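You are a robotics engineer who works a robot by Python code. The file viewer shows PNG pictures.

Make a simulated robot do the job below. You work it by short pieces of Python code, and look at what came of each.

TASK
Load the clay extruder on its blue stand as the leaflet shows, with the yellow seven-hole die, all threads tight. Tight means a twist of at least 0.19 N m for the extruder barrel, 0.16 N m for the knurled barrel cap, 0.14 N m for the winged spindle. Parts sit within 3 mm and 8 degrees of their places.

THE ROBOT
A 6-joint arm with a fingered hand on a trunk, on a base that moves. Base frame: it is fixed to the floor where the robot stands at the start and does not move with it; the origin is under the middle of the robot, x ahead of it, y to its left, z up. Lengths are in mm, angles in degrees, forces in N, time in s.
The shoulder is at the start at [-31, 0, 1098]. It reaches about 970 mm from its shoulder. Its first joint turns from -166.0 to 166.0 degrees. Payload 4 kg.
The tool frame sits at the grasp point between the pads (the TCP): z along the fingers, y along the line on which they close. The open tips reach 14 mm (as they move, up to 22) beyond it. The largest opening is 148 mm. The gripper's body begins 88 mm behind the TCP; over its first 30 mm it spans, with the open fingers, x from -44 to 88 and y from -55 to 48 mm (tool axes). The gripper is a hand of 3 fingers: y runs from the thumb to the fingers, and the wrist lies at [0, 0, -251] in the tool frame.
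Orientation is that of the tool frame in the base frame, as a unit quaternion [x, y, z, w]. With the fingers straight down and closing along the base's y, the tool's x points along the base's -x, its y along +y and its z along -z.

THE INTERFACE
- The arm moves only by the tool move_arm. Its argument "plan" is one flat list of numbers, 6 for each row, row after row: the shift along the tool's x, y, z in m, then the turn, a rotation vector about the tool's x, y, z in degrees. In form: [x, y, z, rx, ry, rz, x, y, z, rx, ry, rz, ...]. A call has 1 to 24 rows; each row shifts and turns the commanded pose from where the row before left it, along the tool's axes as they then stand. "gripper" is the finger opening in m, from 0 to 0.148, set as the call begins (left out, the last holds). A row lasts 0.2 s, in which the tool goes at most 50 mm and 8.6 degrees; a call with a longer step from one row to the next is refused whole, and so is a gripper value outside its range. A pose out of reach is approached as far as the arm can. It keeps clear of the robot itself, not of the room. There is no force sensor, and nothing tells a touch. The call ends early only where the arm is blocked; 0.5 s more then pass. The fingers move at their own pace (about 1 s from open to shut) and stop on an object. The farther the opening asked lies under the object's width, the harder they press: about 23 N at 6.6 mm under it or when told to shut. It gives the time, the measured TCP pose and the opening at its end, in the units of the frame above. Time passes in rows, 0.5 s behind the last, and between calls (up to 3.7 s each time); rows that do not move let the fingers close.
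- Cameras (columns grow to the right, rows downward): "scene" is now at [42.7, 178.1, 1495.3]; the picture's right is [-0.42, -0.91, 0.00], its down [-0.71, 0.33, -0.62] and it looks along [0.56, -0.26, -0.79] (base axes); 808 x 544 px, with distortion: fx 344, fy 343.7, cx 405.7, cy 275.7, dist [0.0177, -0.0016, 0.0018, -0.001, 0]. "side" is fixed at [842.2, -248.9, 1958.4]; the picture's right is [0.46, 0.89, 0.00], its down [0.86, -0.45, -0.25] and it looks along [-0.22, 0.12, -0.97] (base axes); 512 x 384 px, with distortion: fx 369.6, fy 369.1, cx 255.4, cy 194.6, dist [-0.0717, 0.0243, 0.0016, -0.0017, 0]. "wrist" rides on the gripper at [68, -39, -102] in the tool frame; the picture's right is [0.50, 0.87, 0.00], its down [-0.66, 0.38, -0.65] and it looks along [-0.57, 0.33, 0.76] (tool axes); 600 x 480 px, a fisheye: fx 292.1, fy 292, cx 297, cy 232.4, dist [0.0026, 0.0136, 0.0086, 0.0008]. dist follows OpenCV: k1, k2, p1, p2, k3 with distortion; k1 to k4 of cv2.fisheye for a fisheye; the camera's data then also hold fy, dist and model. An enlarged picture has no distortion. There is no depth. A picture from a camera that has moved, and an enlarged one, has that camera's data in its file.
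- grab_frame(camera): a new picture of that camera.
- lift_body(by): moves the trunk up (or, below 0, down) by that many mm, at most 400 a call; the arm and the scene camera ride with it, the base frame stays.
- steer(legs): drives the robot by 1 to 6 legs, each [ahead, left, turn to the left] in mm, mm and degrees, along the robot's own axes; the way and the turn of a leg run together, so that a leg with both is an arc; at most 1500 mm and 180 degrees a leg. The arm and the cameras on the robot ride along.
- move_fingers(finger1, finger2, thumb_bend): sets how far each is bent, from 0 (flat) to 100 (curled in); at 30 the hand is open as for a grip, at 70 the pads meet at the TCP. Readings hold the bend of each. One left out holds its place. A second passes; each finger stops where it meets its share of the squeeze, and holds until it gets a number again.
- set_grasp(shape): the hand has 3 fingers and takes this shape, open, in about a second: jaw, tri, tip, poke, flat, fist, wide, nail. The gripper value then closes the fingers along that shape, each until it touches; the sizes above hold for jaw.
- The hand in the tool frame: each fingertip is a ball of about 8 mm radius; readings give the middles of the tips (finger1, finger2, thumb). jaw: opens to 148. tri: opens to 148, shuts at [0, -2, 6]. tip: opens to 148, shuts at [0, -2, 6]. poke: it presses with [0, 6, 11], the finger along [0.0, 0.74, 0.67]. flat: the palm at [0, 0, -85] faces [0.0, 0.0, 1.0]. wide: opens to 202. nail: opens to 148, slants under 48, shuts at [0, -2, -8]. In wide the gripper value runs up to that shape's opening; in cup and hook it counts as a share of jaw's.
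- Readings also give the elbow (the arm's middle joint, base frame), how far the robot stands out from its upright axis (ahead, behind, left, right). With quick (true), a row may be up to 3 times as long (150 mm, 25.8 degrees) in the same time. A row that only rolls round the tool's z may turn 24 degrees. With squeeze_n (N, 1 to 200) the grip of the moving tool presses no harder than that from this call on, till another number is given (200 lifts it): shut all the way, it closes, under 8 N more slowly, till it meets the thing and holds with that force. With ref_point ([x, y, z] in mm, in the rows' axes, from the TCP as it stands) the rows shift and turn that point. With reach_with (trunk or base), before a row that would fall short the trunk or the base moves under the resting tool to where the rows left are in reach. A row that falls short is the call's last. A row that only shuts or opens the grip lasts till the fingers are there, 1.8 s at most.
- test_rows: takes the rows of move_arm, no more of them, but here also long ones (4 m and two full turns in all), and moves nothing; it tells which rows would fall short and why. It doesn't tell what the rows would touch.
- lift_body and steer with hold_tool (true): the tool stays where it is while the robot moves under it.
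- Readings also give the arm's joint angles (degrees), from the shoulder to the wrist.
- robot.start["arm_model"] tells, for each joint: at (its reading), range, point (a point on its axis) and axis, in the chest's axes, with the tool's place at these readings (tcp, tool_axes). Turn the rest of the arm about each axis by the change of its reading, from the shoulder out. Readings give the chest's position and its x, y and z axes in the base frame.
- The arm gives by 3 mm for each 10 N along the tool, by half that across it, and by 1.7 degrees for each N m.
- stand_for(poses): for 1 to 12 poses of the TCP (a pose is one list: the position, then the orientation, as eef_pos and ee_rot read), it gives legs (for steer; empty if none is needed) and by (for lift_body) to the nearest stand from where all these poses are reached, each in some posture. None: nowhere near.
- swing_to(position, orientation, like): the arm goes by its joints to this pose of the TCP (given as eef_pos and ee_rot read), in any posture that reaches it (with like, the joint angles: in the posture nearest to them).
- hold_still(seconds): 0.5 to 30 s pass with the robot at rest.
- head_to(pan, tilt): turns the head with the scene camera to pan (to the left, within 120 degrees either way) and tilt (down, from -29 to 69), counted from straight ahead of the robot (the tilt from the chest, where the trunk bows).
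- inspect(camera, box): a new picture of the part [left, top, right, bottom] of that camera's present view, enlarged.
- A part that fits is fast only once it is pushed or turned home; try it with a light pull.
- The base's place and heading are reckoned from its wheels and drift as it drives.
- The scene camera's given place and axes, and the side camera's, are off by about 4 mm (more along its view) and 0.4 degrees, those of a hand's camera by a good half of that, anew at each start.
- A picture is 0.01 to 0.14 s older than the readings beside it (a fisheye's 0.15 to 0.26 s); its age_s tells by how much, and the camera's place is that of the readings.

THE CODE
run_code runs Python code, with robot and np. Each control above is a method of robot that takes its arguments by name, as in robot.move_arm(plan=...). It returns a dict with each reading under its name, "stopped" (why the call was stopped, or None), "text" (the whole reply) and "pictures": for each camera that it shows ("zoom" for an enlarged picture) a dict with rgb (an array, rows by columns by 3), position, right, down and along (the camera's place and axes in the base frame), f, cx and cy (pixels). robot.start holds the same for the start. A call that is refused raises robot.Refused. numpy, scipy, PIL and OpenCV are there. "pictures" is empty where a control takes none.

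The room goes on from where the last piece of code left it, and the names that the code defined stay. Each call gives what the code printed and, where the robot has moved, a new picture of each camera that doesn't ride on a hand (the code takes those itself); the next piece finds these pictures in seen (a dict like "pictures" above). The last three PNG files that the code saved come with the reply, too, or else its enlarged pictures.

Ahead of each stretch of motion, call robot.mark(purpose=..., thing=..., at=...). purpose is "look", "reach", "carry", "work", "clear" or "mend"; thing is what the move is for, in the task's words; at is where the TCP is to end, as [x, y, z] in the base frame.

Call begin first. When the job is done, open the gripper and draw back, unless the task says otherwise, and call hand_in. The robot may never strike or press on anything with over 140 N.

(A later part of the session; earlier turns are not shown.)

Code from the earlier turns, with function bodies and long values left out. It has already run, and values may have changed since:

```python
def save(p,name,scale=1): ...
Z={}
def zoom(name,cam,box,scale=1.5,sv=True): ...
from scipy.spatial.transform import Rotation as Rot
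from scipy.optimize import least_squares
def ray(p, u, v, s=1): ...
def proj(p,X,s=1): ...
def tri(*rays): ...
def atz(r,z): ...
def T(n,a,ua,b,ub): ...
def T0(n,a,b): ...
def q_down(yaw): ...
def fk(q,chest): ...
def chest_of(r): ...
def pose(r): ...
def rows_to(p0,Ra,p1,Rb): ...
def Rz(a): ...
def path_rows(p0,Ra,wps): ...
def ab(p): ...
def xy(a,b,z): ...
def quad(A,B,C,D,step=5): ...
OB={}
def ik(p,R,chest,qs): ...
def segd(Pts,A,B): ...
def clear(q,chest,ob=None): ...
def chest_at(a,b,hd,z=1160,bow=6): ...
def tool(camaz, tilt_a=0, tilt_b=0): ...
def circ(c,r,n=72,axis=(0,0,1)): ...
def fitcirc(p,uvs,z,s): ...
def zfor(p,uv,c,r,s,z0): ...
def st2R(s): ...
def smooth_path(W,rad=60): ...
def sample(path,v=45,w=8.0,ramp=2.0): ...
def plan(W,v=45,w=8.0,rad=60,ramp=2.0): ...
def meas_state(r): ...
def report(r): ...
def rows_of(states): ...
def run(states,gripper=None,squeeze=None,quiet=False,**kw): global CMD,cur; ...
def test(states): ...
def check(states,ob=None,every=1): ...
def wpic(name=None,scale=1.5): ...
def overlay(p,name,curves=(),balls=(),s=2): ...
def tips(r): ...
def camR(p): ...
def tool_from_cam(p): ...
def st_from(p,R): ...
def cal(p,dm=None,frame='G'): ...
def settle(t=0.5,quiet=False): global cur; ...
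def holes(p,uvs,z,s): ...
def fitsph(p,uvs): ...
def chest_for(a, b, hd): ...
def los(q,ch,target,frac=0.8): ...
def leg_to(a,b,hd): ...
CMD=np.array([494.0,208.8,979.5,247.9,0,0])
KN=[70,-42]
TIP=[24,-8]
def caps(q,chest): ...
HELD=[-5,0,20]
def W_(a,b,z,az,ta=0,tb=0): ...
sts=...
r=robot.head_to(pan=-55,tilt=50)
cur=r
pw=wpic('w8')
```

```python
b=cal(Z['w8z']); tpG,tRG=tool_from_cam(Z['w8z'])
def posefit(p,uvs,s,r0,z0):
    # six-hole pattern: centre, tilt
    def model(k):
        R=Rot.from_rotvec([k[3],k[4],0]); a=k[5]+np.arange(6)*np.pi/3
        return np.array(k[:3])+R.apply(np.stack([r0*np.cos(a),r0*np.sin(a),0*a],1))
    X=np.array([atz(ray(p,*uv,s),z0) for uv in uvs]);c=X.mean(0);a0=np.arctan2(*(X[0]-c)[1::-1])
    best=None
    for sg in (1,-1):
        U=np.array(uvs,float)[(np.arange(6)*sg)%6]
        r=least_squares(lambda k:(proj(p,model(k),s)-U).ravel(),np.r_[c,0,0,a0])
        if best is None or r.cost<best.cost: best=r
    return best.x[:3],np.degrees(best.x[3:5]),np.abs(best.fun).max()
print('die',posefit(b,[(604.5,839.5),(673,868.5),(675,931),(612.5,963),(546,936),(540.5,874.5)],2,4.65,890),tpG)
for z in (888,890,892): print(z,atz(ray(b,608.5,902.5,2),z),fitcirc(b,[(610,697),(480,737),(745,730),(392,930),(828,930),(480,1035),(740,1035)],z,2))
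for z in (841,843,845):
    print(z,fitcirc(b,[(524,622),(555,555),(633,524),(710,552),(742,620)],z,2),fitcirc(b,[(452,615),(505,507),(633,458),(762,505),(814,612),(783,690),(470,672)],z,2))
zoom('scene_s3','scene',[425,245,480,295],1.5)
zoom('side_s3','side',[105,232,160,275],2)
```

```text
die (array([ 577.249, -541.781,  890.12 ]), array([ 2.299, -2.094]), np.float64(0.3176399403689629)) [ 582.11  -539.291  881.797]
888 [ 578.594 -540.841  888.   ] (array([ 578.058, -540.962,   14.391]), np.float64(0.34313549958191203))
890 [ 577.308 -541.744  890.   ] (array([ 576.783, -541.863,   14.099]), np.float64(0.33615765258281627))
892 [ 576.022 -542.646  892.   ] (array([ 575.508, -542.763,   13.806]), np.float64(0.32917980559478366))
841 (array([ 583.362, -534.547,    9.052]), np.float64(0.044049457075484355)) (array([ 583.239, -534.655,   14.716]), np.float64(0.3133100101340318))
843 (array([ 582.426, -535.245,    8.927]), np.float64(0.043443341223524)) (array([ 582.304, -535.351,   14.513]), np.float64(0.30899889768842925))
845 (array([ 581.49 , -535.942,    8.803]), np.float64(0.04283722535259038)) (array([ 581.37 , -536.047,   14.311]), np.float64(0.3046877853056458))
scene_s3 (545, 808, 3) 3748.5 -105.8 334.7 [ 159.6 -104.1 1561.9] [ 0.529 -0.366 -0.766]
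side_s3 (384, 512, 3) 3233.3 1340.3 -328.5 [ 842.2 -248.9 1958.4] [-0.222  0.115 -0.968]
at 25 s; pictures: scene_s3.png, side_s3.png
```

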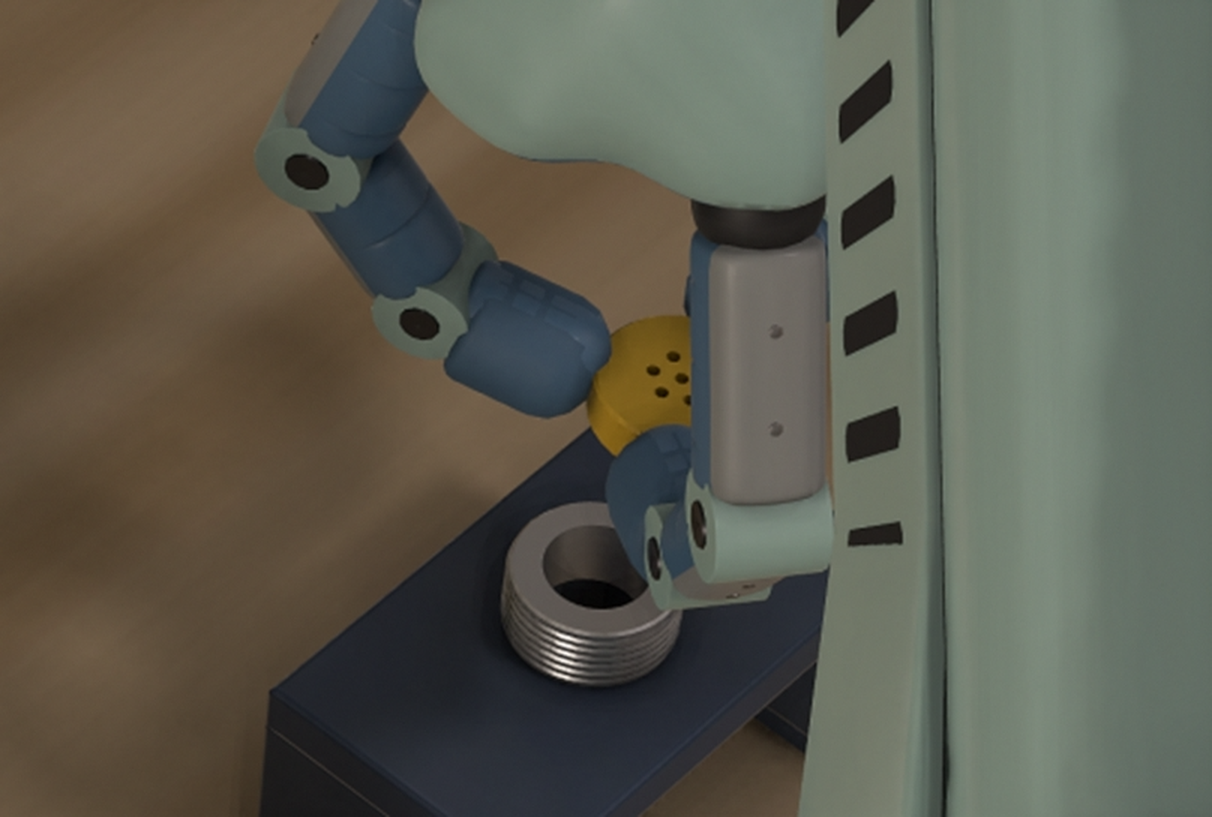

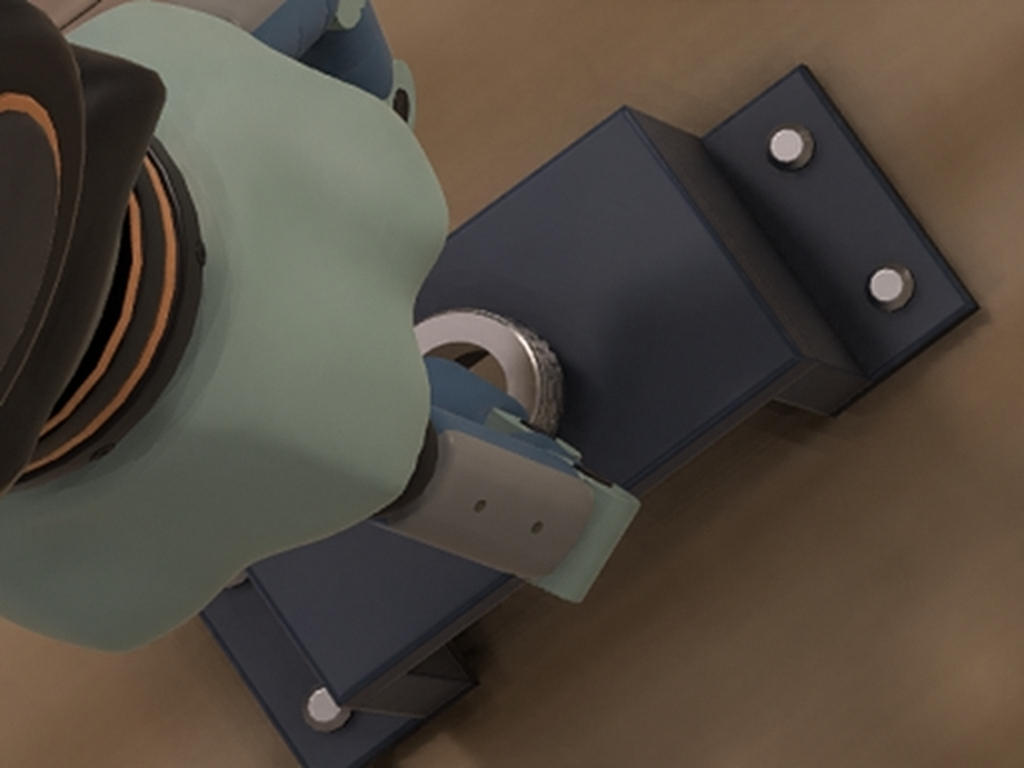

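```python
p=Z['scene_s3']
d=atz(ray(p,681.5,378,1.5),890); k=fitcirc(p,[(542,565),(560,535),(590,526),(560,598),(600,609),(635,598)],843,1.5)
print(d,k, k[0][:2]-d[:2])
print(fitcirc(p,[(505,565),(535,520),(590,502),(530,612),(600,634),(660,612)],843,1.5))
v=(d-p['position'])[:2];v/=np.linalg.norm(v);print('view dir',v)
```

```text
[ 568.948 -550.     890.   ] (array([ 573.675, -542.376,    8.856]), np.float64(0.18850997254465796)) [4.727 7.624]
(array([ 573.898, -541.73 ,   14.032]), np.float64(0.5742903289035635))
view dir [ 0.676 -0.737]
at 25 s; pictures: none, as the robot has not moved
```

```python
r=run(plan([[589,-535.3,866,214,0,0],[589,-535.3,854,214,0,0]],v=10,rad=6,ramp=1)); settle()
pz=zoom('w9z','wrist',[235,130,365,260],2); print(tool_from_cam(pz)[0])
zoom('scene_s4','scene',[430,255,475,290],1.5)
```

```text
t 25.8 stop None | meas [ 587.4   -535.     854.     213.784   -0.131   -0.095] | meas-cmd [-1.6    0.3    0.    -0.216 -0.131 -0.095] | gap 24.5 | q [55.5, 43.7, 0.0, 106.0, 8.5, 27.9, -136.4]
t 26.3 stop None | meas [ 587.4   -534.9    854.3    213.784   -0.245   -0.077] | meas-cmd [-1.6    0.4    0.3   -0.216 -0.245 -0.077] | gap 24.5 | q [55.5, 43.6, 0.0, 106.1, 8.5, 27.8, -136.4]
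w9z (600, 600, 3) 1270.6 285.3 475.2 [ 521.4 -579.9  957.3] [ 0.548  0.362 -0.754]
[ 587.183 -536.458  855.48 ]
scene_s4 (545, 808, 3) 5353.8 -324.7 322.9 [ 159.6 -104.2 1562. ] [ 0.529 -0.366 -0.766]
at 26 s; pictures: scene, side, w9z.png, scene_s4.png
```

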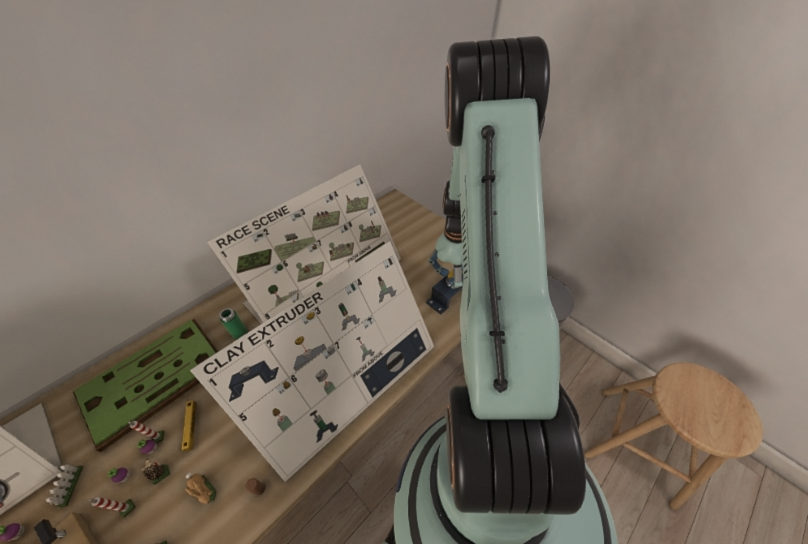

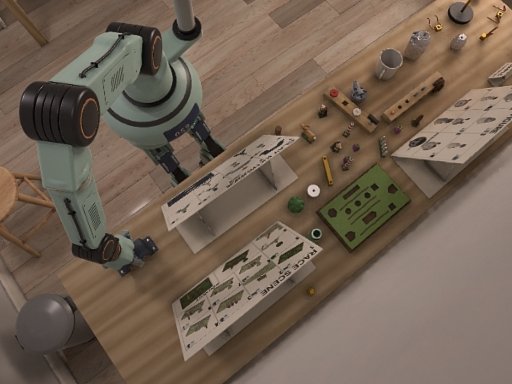

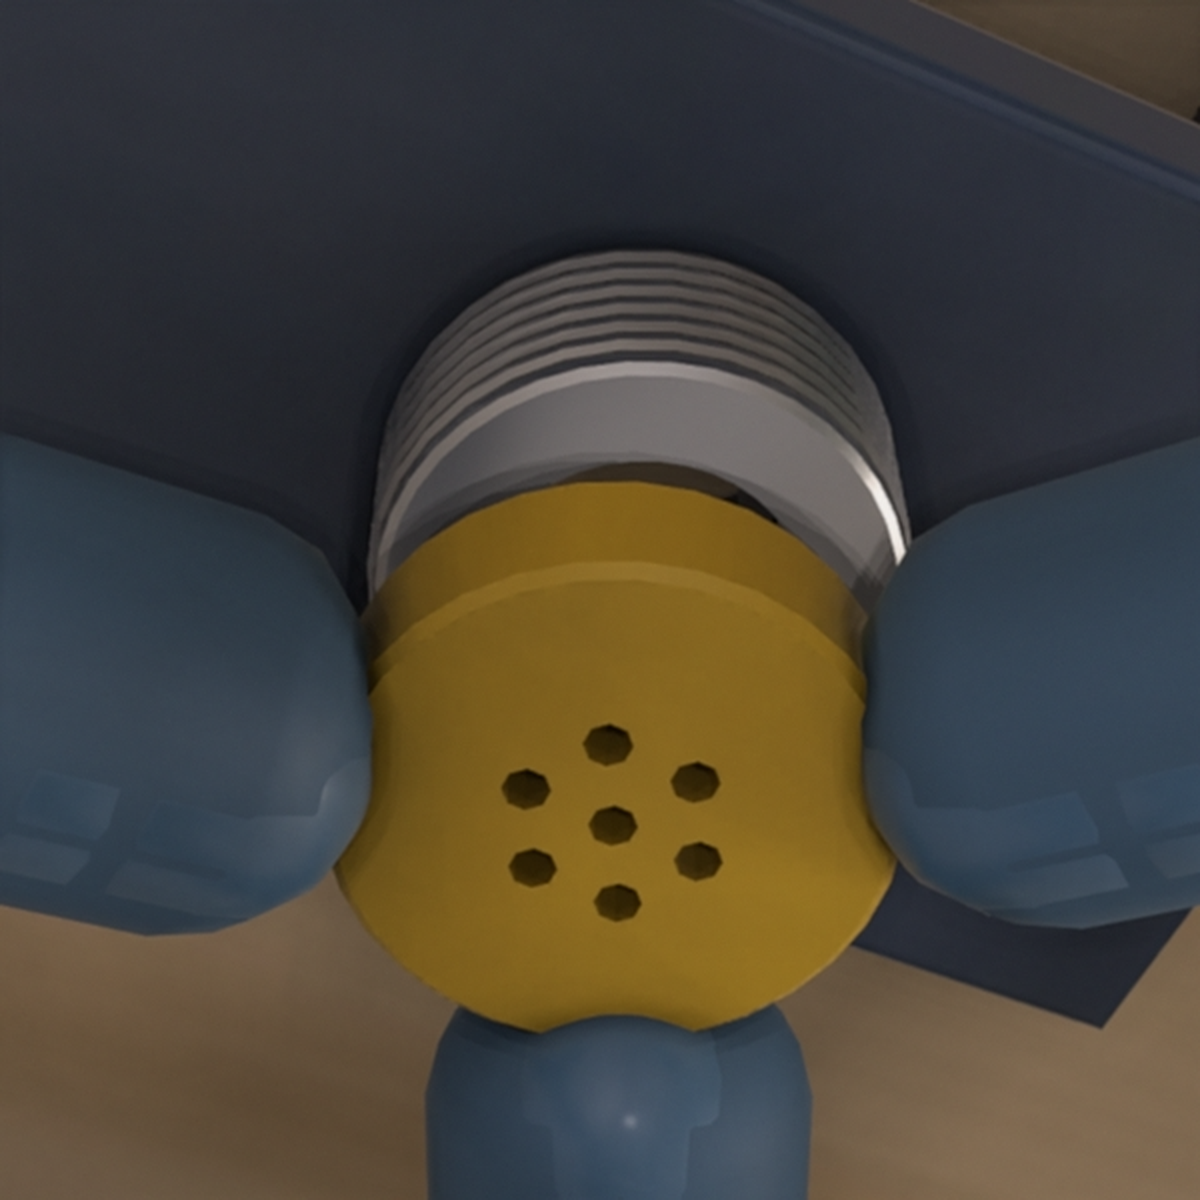

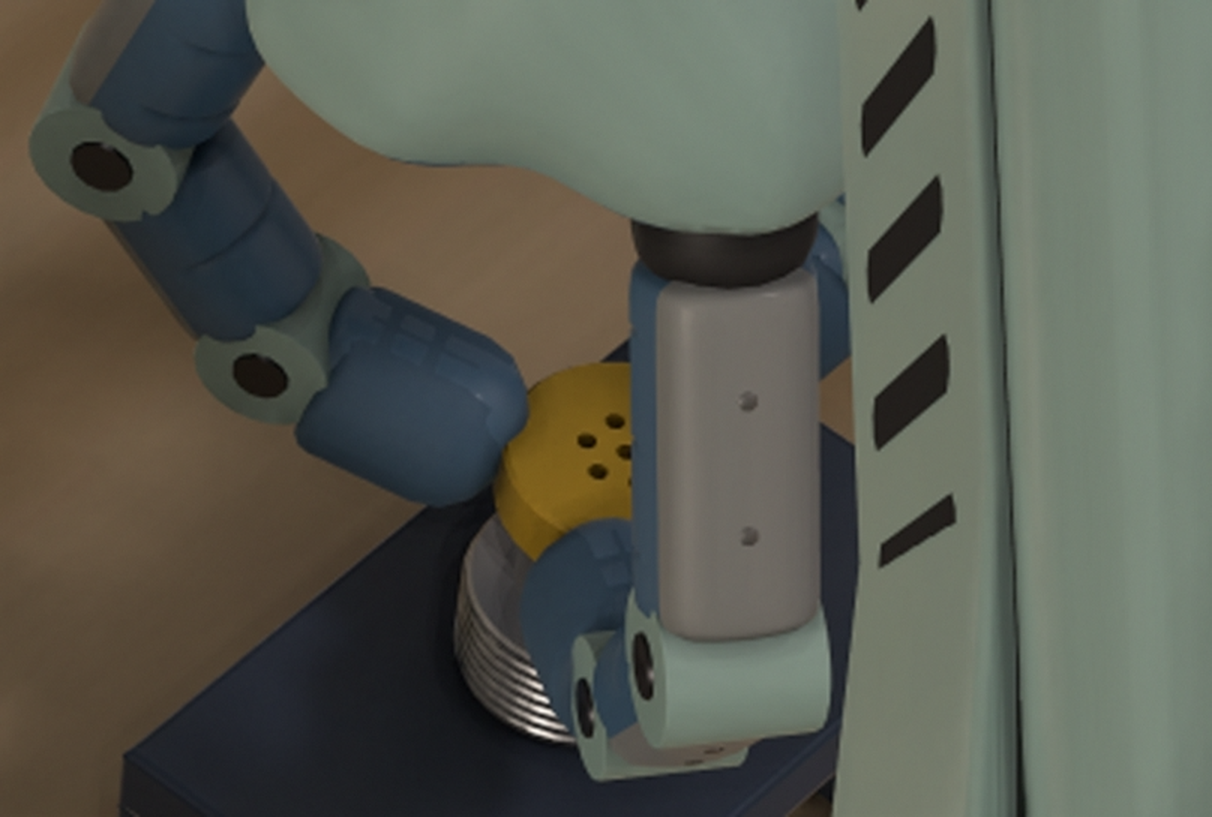

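```python
b=cal(Z['w9z']); tpG,tRG=tool_from_cam(Z['w9z'])
zd=tpG[2]+8.3
d=atz(ray(b,613,825.5,2),zd); print('die',d,posefit(b,[(608,744.5),(695,782),(698,861),(617.5,902.5),(532.5,867),(526,789)],2,4.65,zd))
for z in (842,843,844,845):
    k=fitcirc(b,[(368,585),(400,497),(480,409),(560,373),(640,361),(720,372),(800,408),(875,478),(909,545)],z,2); print(z,k,k[0][:2]-d[:2])
p=Z['scene_s4']; d=atz(ray(p,624.5,452,1.5),863.5); print('scene',d, np.array([573.675,-542.376])-d[:2], (np.array([573.675,-542.376])-d[:2])@[0.737,0.676])
print(atz(ray(p,125,753,1.5),830),atz(ray(Z['scene_s3'],272,690,1.5),830))
```

```text
die [ 582.314 -538.918  863.78 ] (array([ 582.321, -538.925,  863.759]), array([ 2.252, -1.897]), np.float64(0.349291335670614))
842 (array([ 582.963, -536.411,   14.889]), np.float64(0.20450352428835572)) [0.649 2.507]
843 (array([ 582.431, -536.8  ,   14.762]), np.float64(0.20276967574211469)) [0.117 2.118]
844 (array([ 581.9  , -537.189,   14.636]), np.float64(0.2010358271727899)) [-0.415  1.729]
845 (array([ 581.368, -537.579,   14.51 ]), np.float64(0.19930197863418897)) [-0.947  1.339]
scene [ 573.91  -545.308  863.5  ] [-0.235  2.932] 1.8089761668091924
[ 591.477 -489.554  830.   ] [ 591.358 -489.622  830.   ]
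at 26 s; pictures: none, as the robot has not moved
```

```python
r=run([[589.1,-533.5,z,214,0,0] for z in (853,850,847,844.5,842.5,841)]); settle()
pz=zoom('w10z','wrist',[235,130,365,260],2); print(tool_from_cam(pz)[0],cur['fingertips'])
zoom('scene_s5','scene',[430,255,475,290],1.5)
```

```text
t 27.8 stop None | meas [ 587.5   -533.6    842.6    213.784   -0.131   -0.095] | meas-cmd [-1.6   -0.1    1.6   -0.216 -0.131 -0.095] | gap 24.8 | q [55.3, 45.1, 0.0, 106.0, 8.9, 26.3, -136.6]
t 28.3 stop None | meas [ 587.5   -533.6    842.6    213.784   -0.245   -0.077] | meas-cmd [-1.6   -0.1    1.6   -0.216 -0.245 -0.077] | gap 24.8 | q [55.3, 45.1, 0.0, 106.1, 8.9, 26.3, -136.7]
w10z (600, 600, 3) 1270.6 285.3 475.2 [ 521.1 -577.5  943.8] [ 0.546  0.364 -0.754]
[ 586.689 -533.788  841.97 ] [[19.4, 12.1, -8.7], [-10.8, 6.4, -8.5], [-0.7, -22.4, -9.8]]
scene_s5 (545, 808, 3) 5353.8 -324.7 322.9 [ 159.6 -104.1 1561.9] [ 0.529 -0.366 -0.766]
at 28 s; pictures: scene, side, w10z.png, scene_s5.png
```

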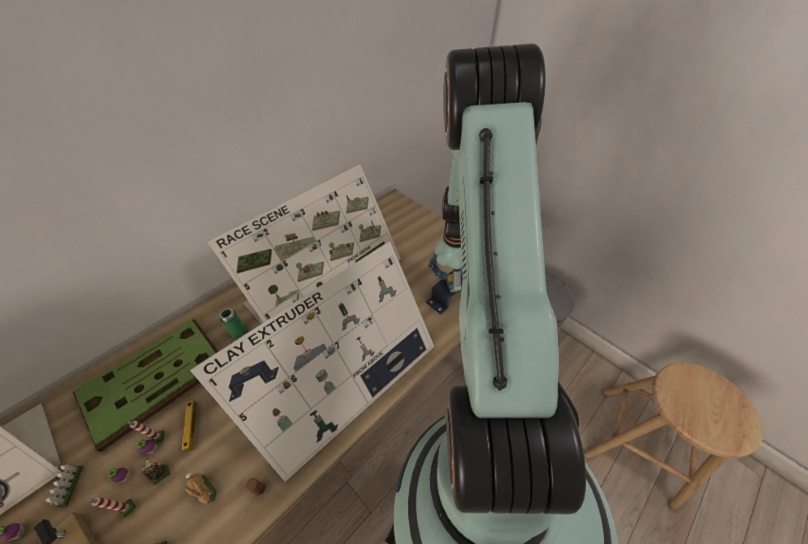

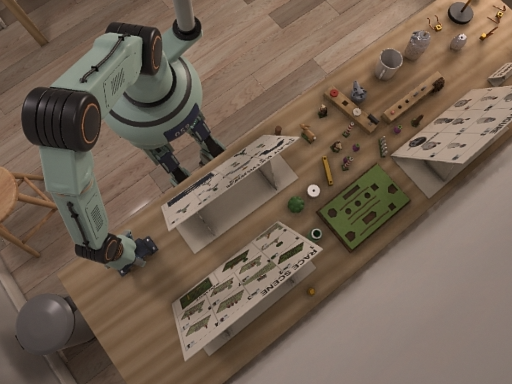

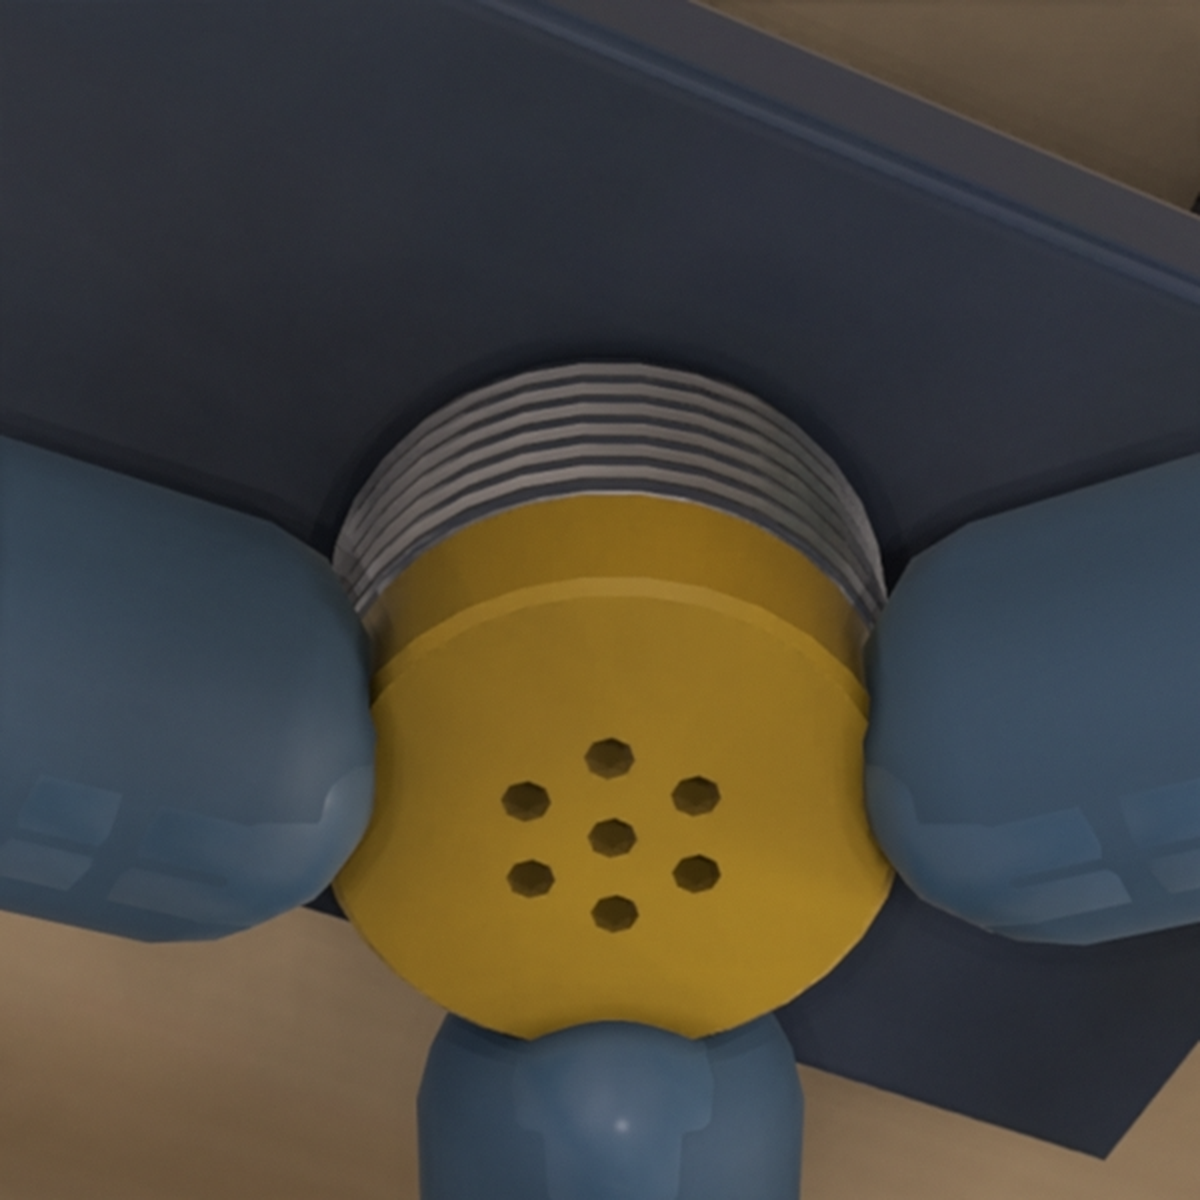

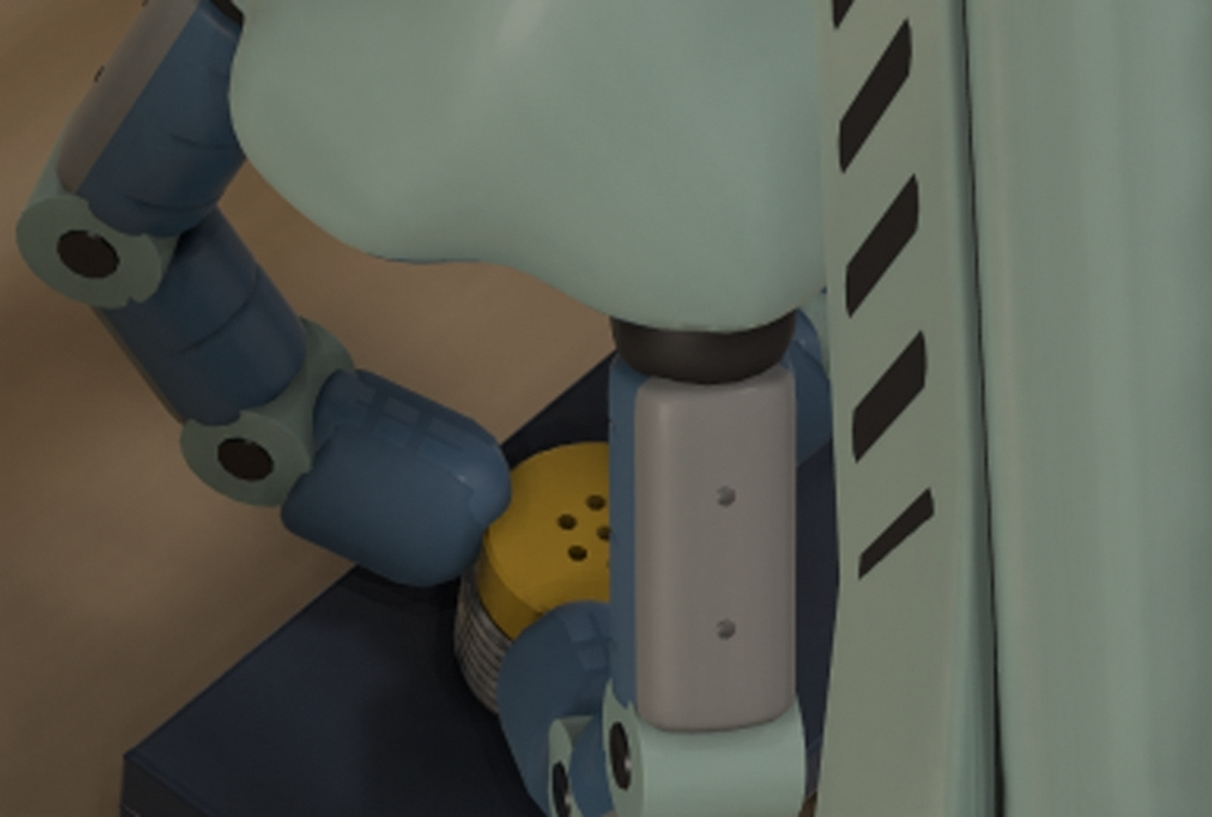

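```python
AXIS=np.array([584.3,-536.0])   # stand axis in my command frame
robot.mark(purpose='clear',thing='yellow seven-hole die',at=[586,-535,900])
r=run([[589.1,-533.5,842,214,0,0]]*2+[[588,-534,z,214,0,0] for z in (845,858,880,895,900)],gripper=46)
r=robot.set_grasp(shape='tri'); cur=r; report(r); print(r['fingertips'])
pz=zoom('w11z','wrist',[240,90,360,210],2); print(tool_from_cam(pz)[0])
zoom('scene_s6','scene',[430,255,475,290],1.5)
p0,Ra=pose(robot.start)
overlay(Z['scene_f'],'o.png',curves=[circ(p0+[0,0,h],r_) for h,r_ in[(88,48),(104,48),(120,44),(136,34)]],s=1.5)
```

```text
t 30.0 stop None | meas [ 585.    -534.7    901.     213.784   -0.245   -0.077] | meas-cmd [-3.    -0.7    1.    -0.216 -0.245 -0.077] | gap 47.3 | q [56.0, 37.7, 0.0, 107.5, 7.5, 32.3, -135.7]
t 30.9 stop None | meas [ 585.2   -534.6    900.8    213.784   -0.245   -0.077] | meas-cmd [-2.8   -0.6    0.8   -0.216 -0.245 -0.077] | gap 147.1 | q [56.0, 37.8, 0.0, 107.4, 7.5, 32.3, -135.7]
[[71.3, 41.8, 5.8], [-71.4, 42.0, 6.3], [0.1, -82.3, 6.3]]
w11z (600, 600, 3) 1300.1 284.7 699.7 [ 518.8 -577.9 1001.5] [ 0.546  0.364 -0.755]
[ 584.374 -534.252  899.633]
scene_s6 (545, 808, 3) 5353.8 -324.7 322.9 [ 159.6 -104.1 1561.9] [ 0.529 -0.366 -0.766]
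at 31 s; pictures: scene, side, w11z.png, scene_s6.png, o.png
```

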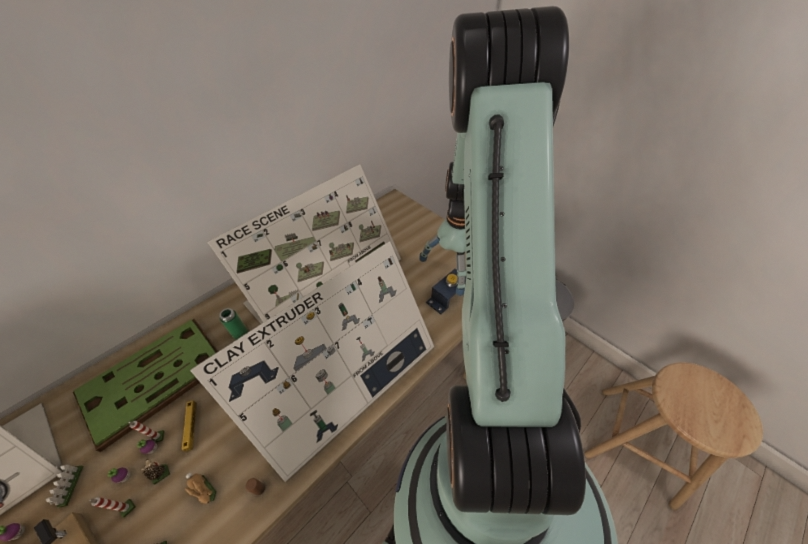

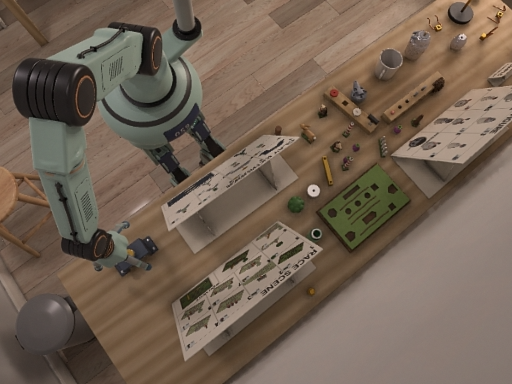

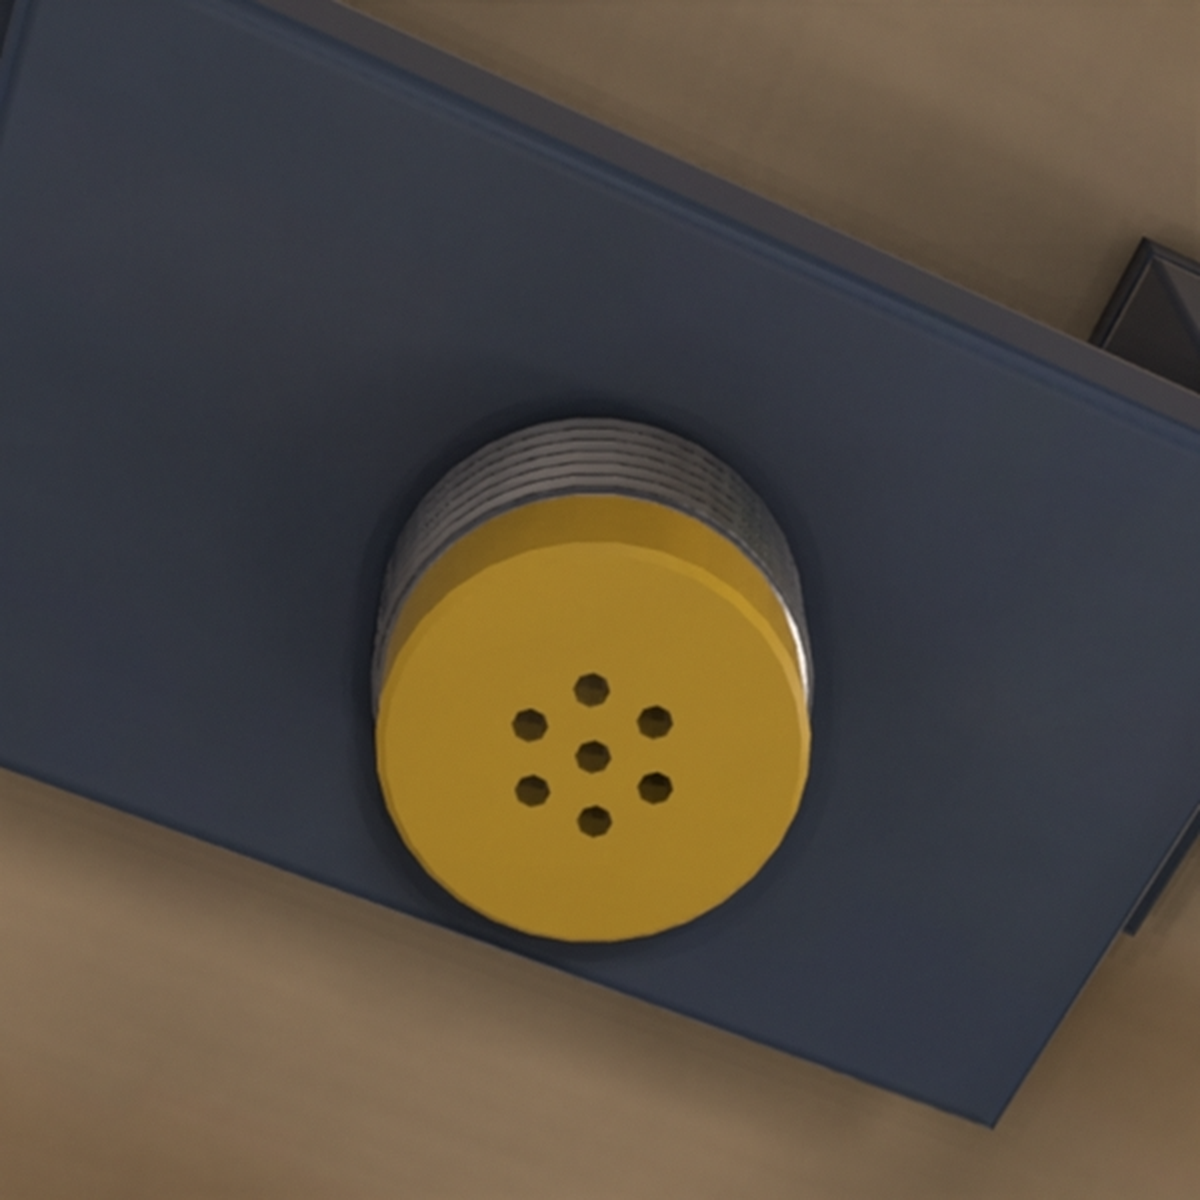

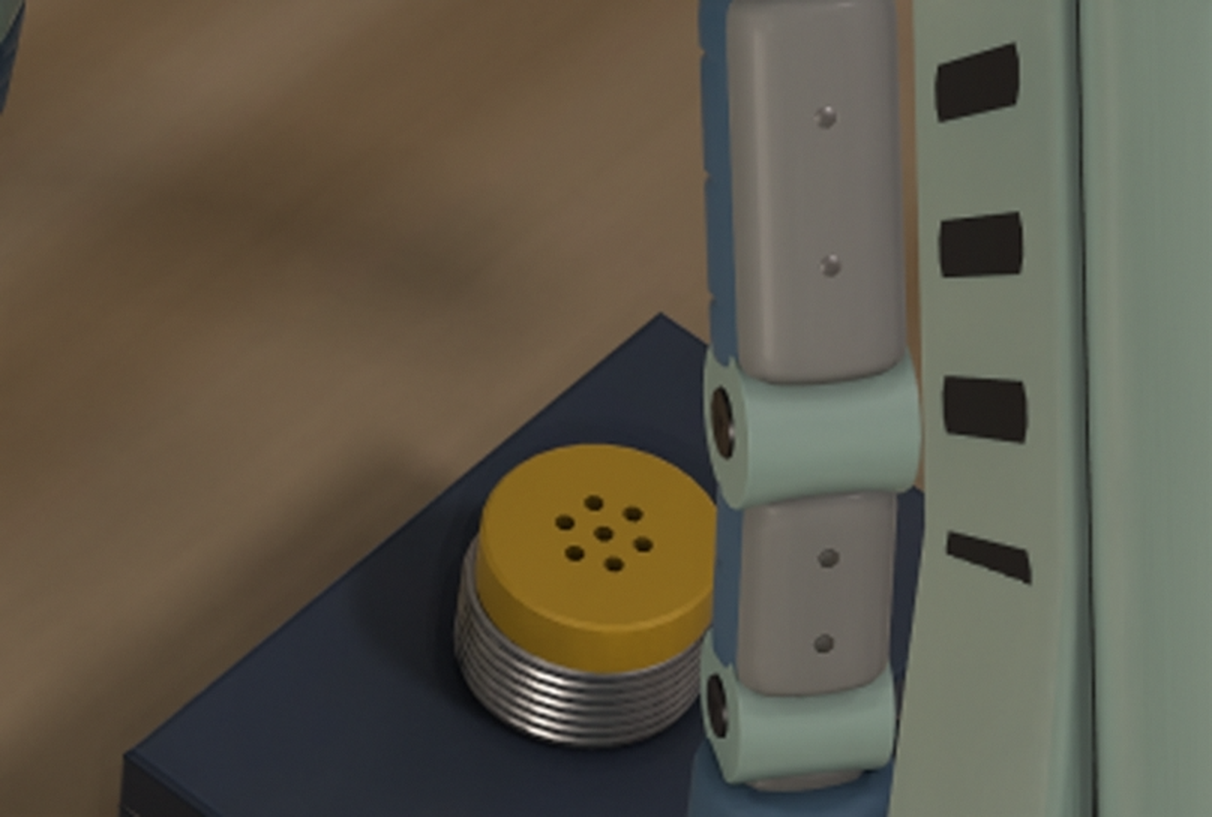

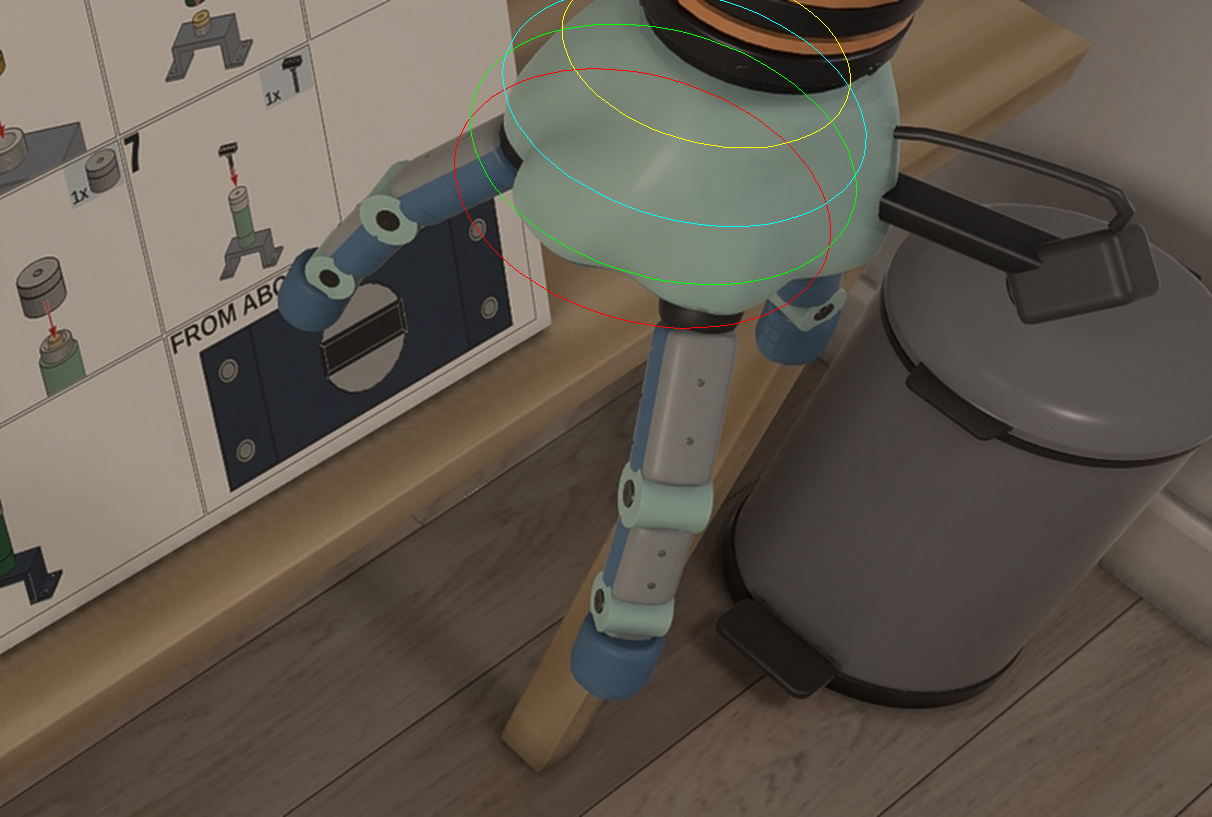

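```python
SD=np.array([7.0,1.5,0])  # side-camera frame -> my command frame
def sidept(n,uv,z): return atz(ray(Z[n],*uv,2),z)
RC=[sidept('side_b',(617,51),781),sidept('side_b',(116,444),781),sidept('side_b',(176,719),1047),sidept('side_b',(830,183),1047)]
CL=[sidept('side_a',(603,141),784),sidept('side_a',(106,488),784),sidept('side_a',(141,606),1047),sidept('side_a',(778,153),1047)]
print([ab(x) for x in RC],[ab(x) for x in CL],ab([782.1,-13.3,872]),ab([927.1,-99.4,806]))
def setobs(SD):
    OB['race']=quad(*[x+SD for x in RC],4);OB['clayleaf']=quad(*[x+SD for x in CL],4)
    OB['wall']=quad(*[x+SD for x in (xy(938,100,780),xy(938,-700,780),xy(938,-700,1400),xy(938,100,1400))],8)
setobs(SD); HELD=None; KN=[58,-36];TIP=[38,13]
B=np.array([782.1,-13.3,0])+SD; Bab=ab(B)
sts=plan([W_(470,-630,1085,208),W_(620,-270,1105,182),W_(Bab[0]-10,Bab[1]+50,1070,165),W_(Bab[0],Bab[1]+24,925,161)],rad=[110,150,70])
check(sts);test(sts)
robot.mark(purpose='reach',thing='extruder barrel',at=[B[0],B[1],830])
r=run(sts,gripper=60); settle(); print(cur['fingertips'],cur['bend'])
pw=wpic('w12'); print(st_from(*tool_from_cam(pw)))
pz=zoom('w12z','wrist',[180,90,380,290],2)
zoom('side_b1','side',[270,185,370,275],2)
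```

```text
[array([ 654.   , -213.966,  781.   ]), array([ 652.022, -633.611,  781.   ]), array([ 803.651, -632.998, 1047.   ]), array([ 805.638, -214.276, 1047.   ])] [array([392.099, -61.173, 784.   ]), array([ 380.461, -481.692,  784.   ]), array([ 532.171, -485.976, 1047.   ]), array([ 544.169,  -67.269, 1047.   ])] [ 765.193 -162.287  872.   ] [ 891.1   -274.473  806.   ]
22 rows; end q [ -3.  54.   0.  64.  -0.  58. -17.] {'clayleaf': ('f2b', 26.4, array([ 622., -331., 1095.])), 'race': ('palm', 31.5, array([785.,  12., 925.])), 'wall': ('f1a', 111.6, array([785.,  12., 925.]))}
22 rows: every row is in reach
fingertips at the last pose, as now bent (base frame): [[768.0, 92.0, 919.0], [861.0, -15.0, 920.0], [721.0, -42.0, 918.0]]
t 35.7 stop None | meas [785.3    11.4   925.1   160.818   0.227   0.12 ] | meas-cmd [ 0.779 -0.359  0.1   -0.182  0.227  0.12 ] | gap 59.5 | q [-3.3, 53.6, 0.0, 63.9, -0.4, 58.1, -17.0]
t 36.2 stop None | meas [785.1    11.5   925.6   160.818   0.133   0.186] | meas-cmd [ 0.579 -0.259  0.6   -0.182  0.133  0.186] | gap 59.5 | q [-3.3, 53.5, 0.0, 64.0, -0.4, 58.0, -17.0]
[[31.3, 18.6, 6.5], [-32.9, 18.6, 6.4], [0.2, -37.5, 6.7]] [54.0, 54.0, 54.0]
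[782.905  10.563 925.113 160.82    0.206   0.082]
w12z (600, 600, 3) 770.1 355.2 434.9 [ 709.    36.6 1027.3] [ 0.616 -0.217 -0.757]
side_b1 (384, 512, 3) 1558.7 -19.2 41.2 [ 842.2 -248.9 1958.4] [-0.222  0.115 -0.968]
at 36 s; pictures: scene, side, w12.png, w12z.png, side_b1.png
```

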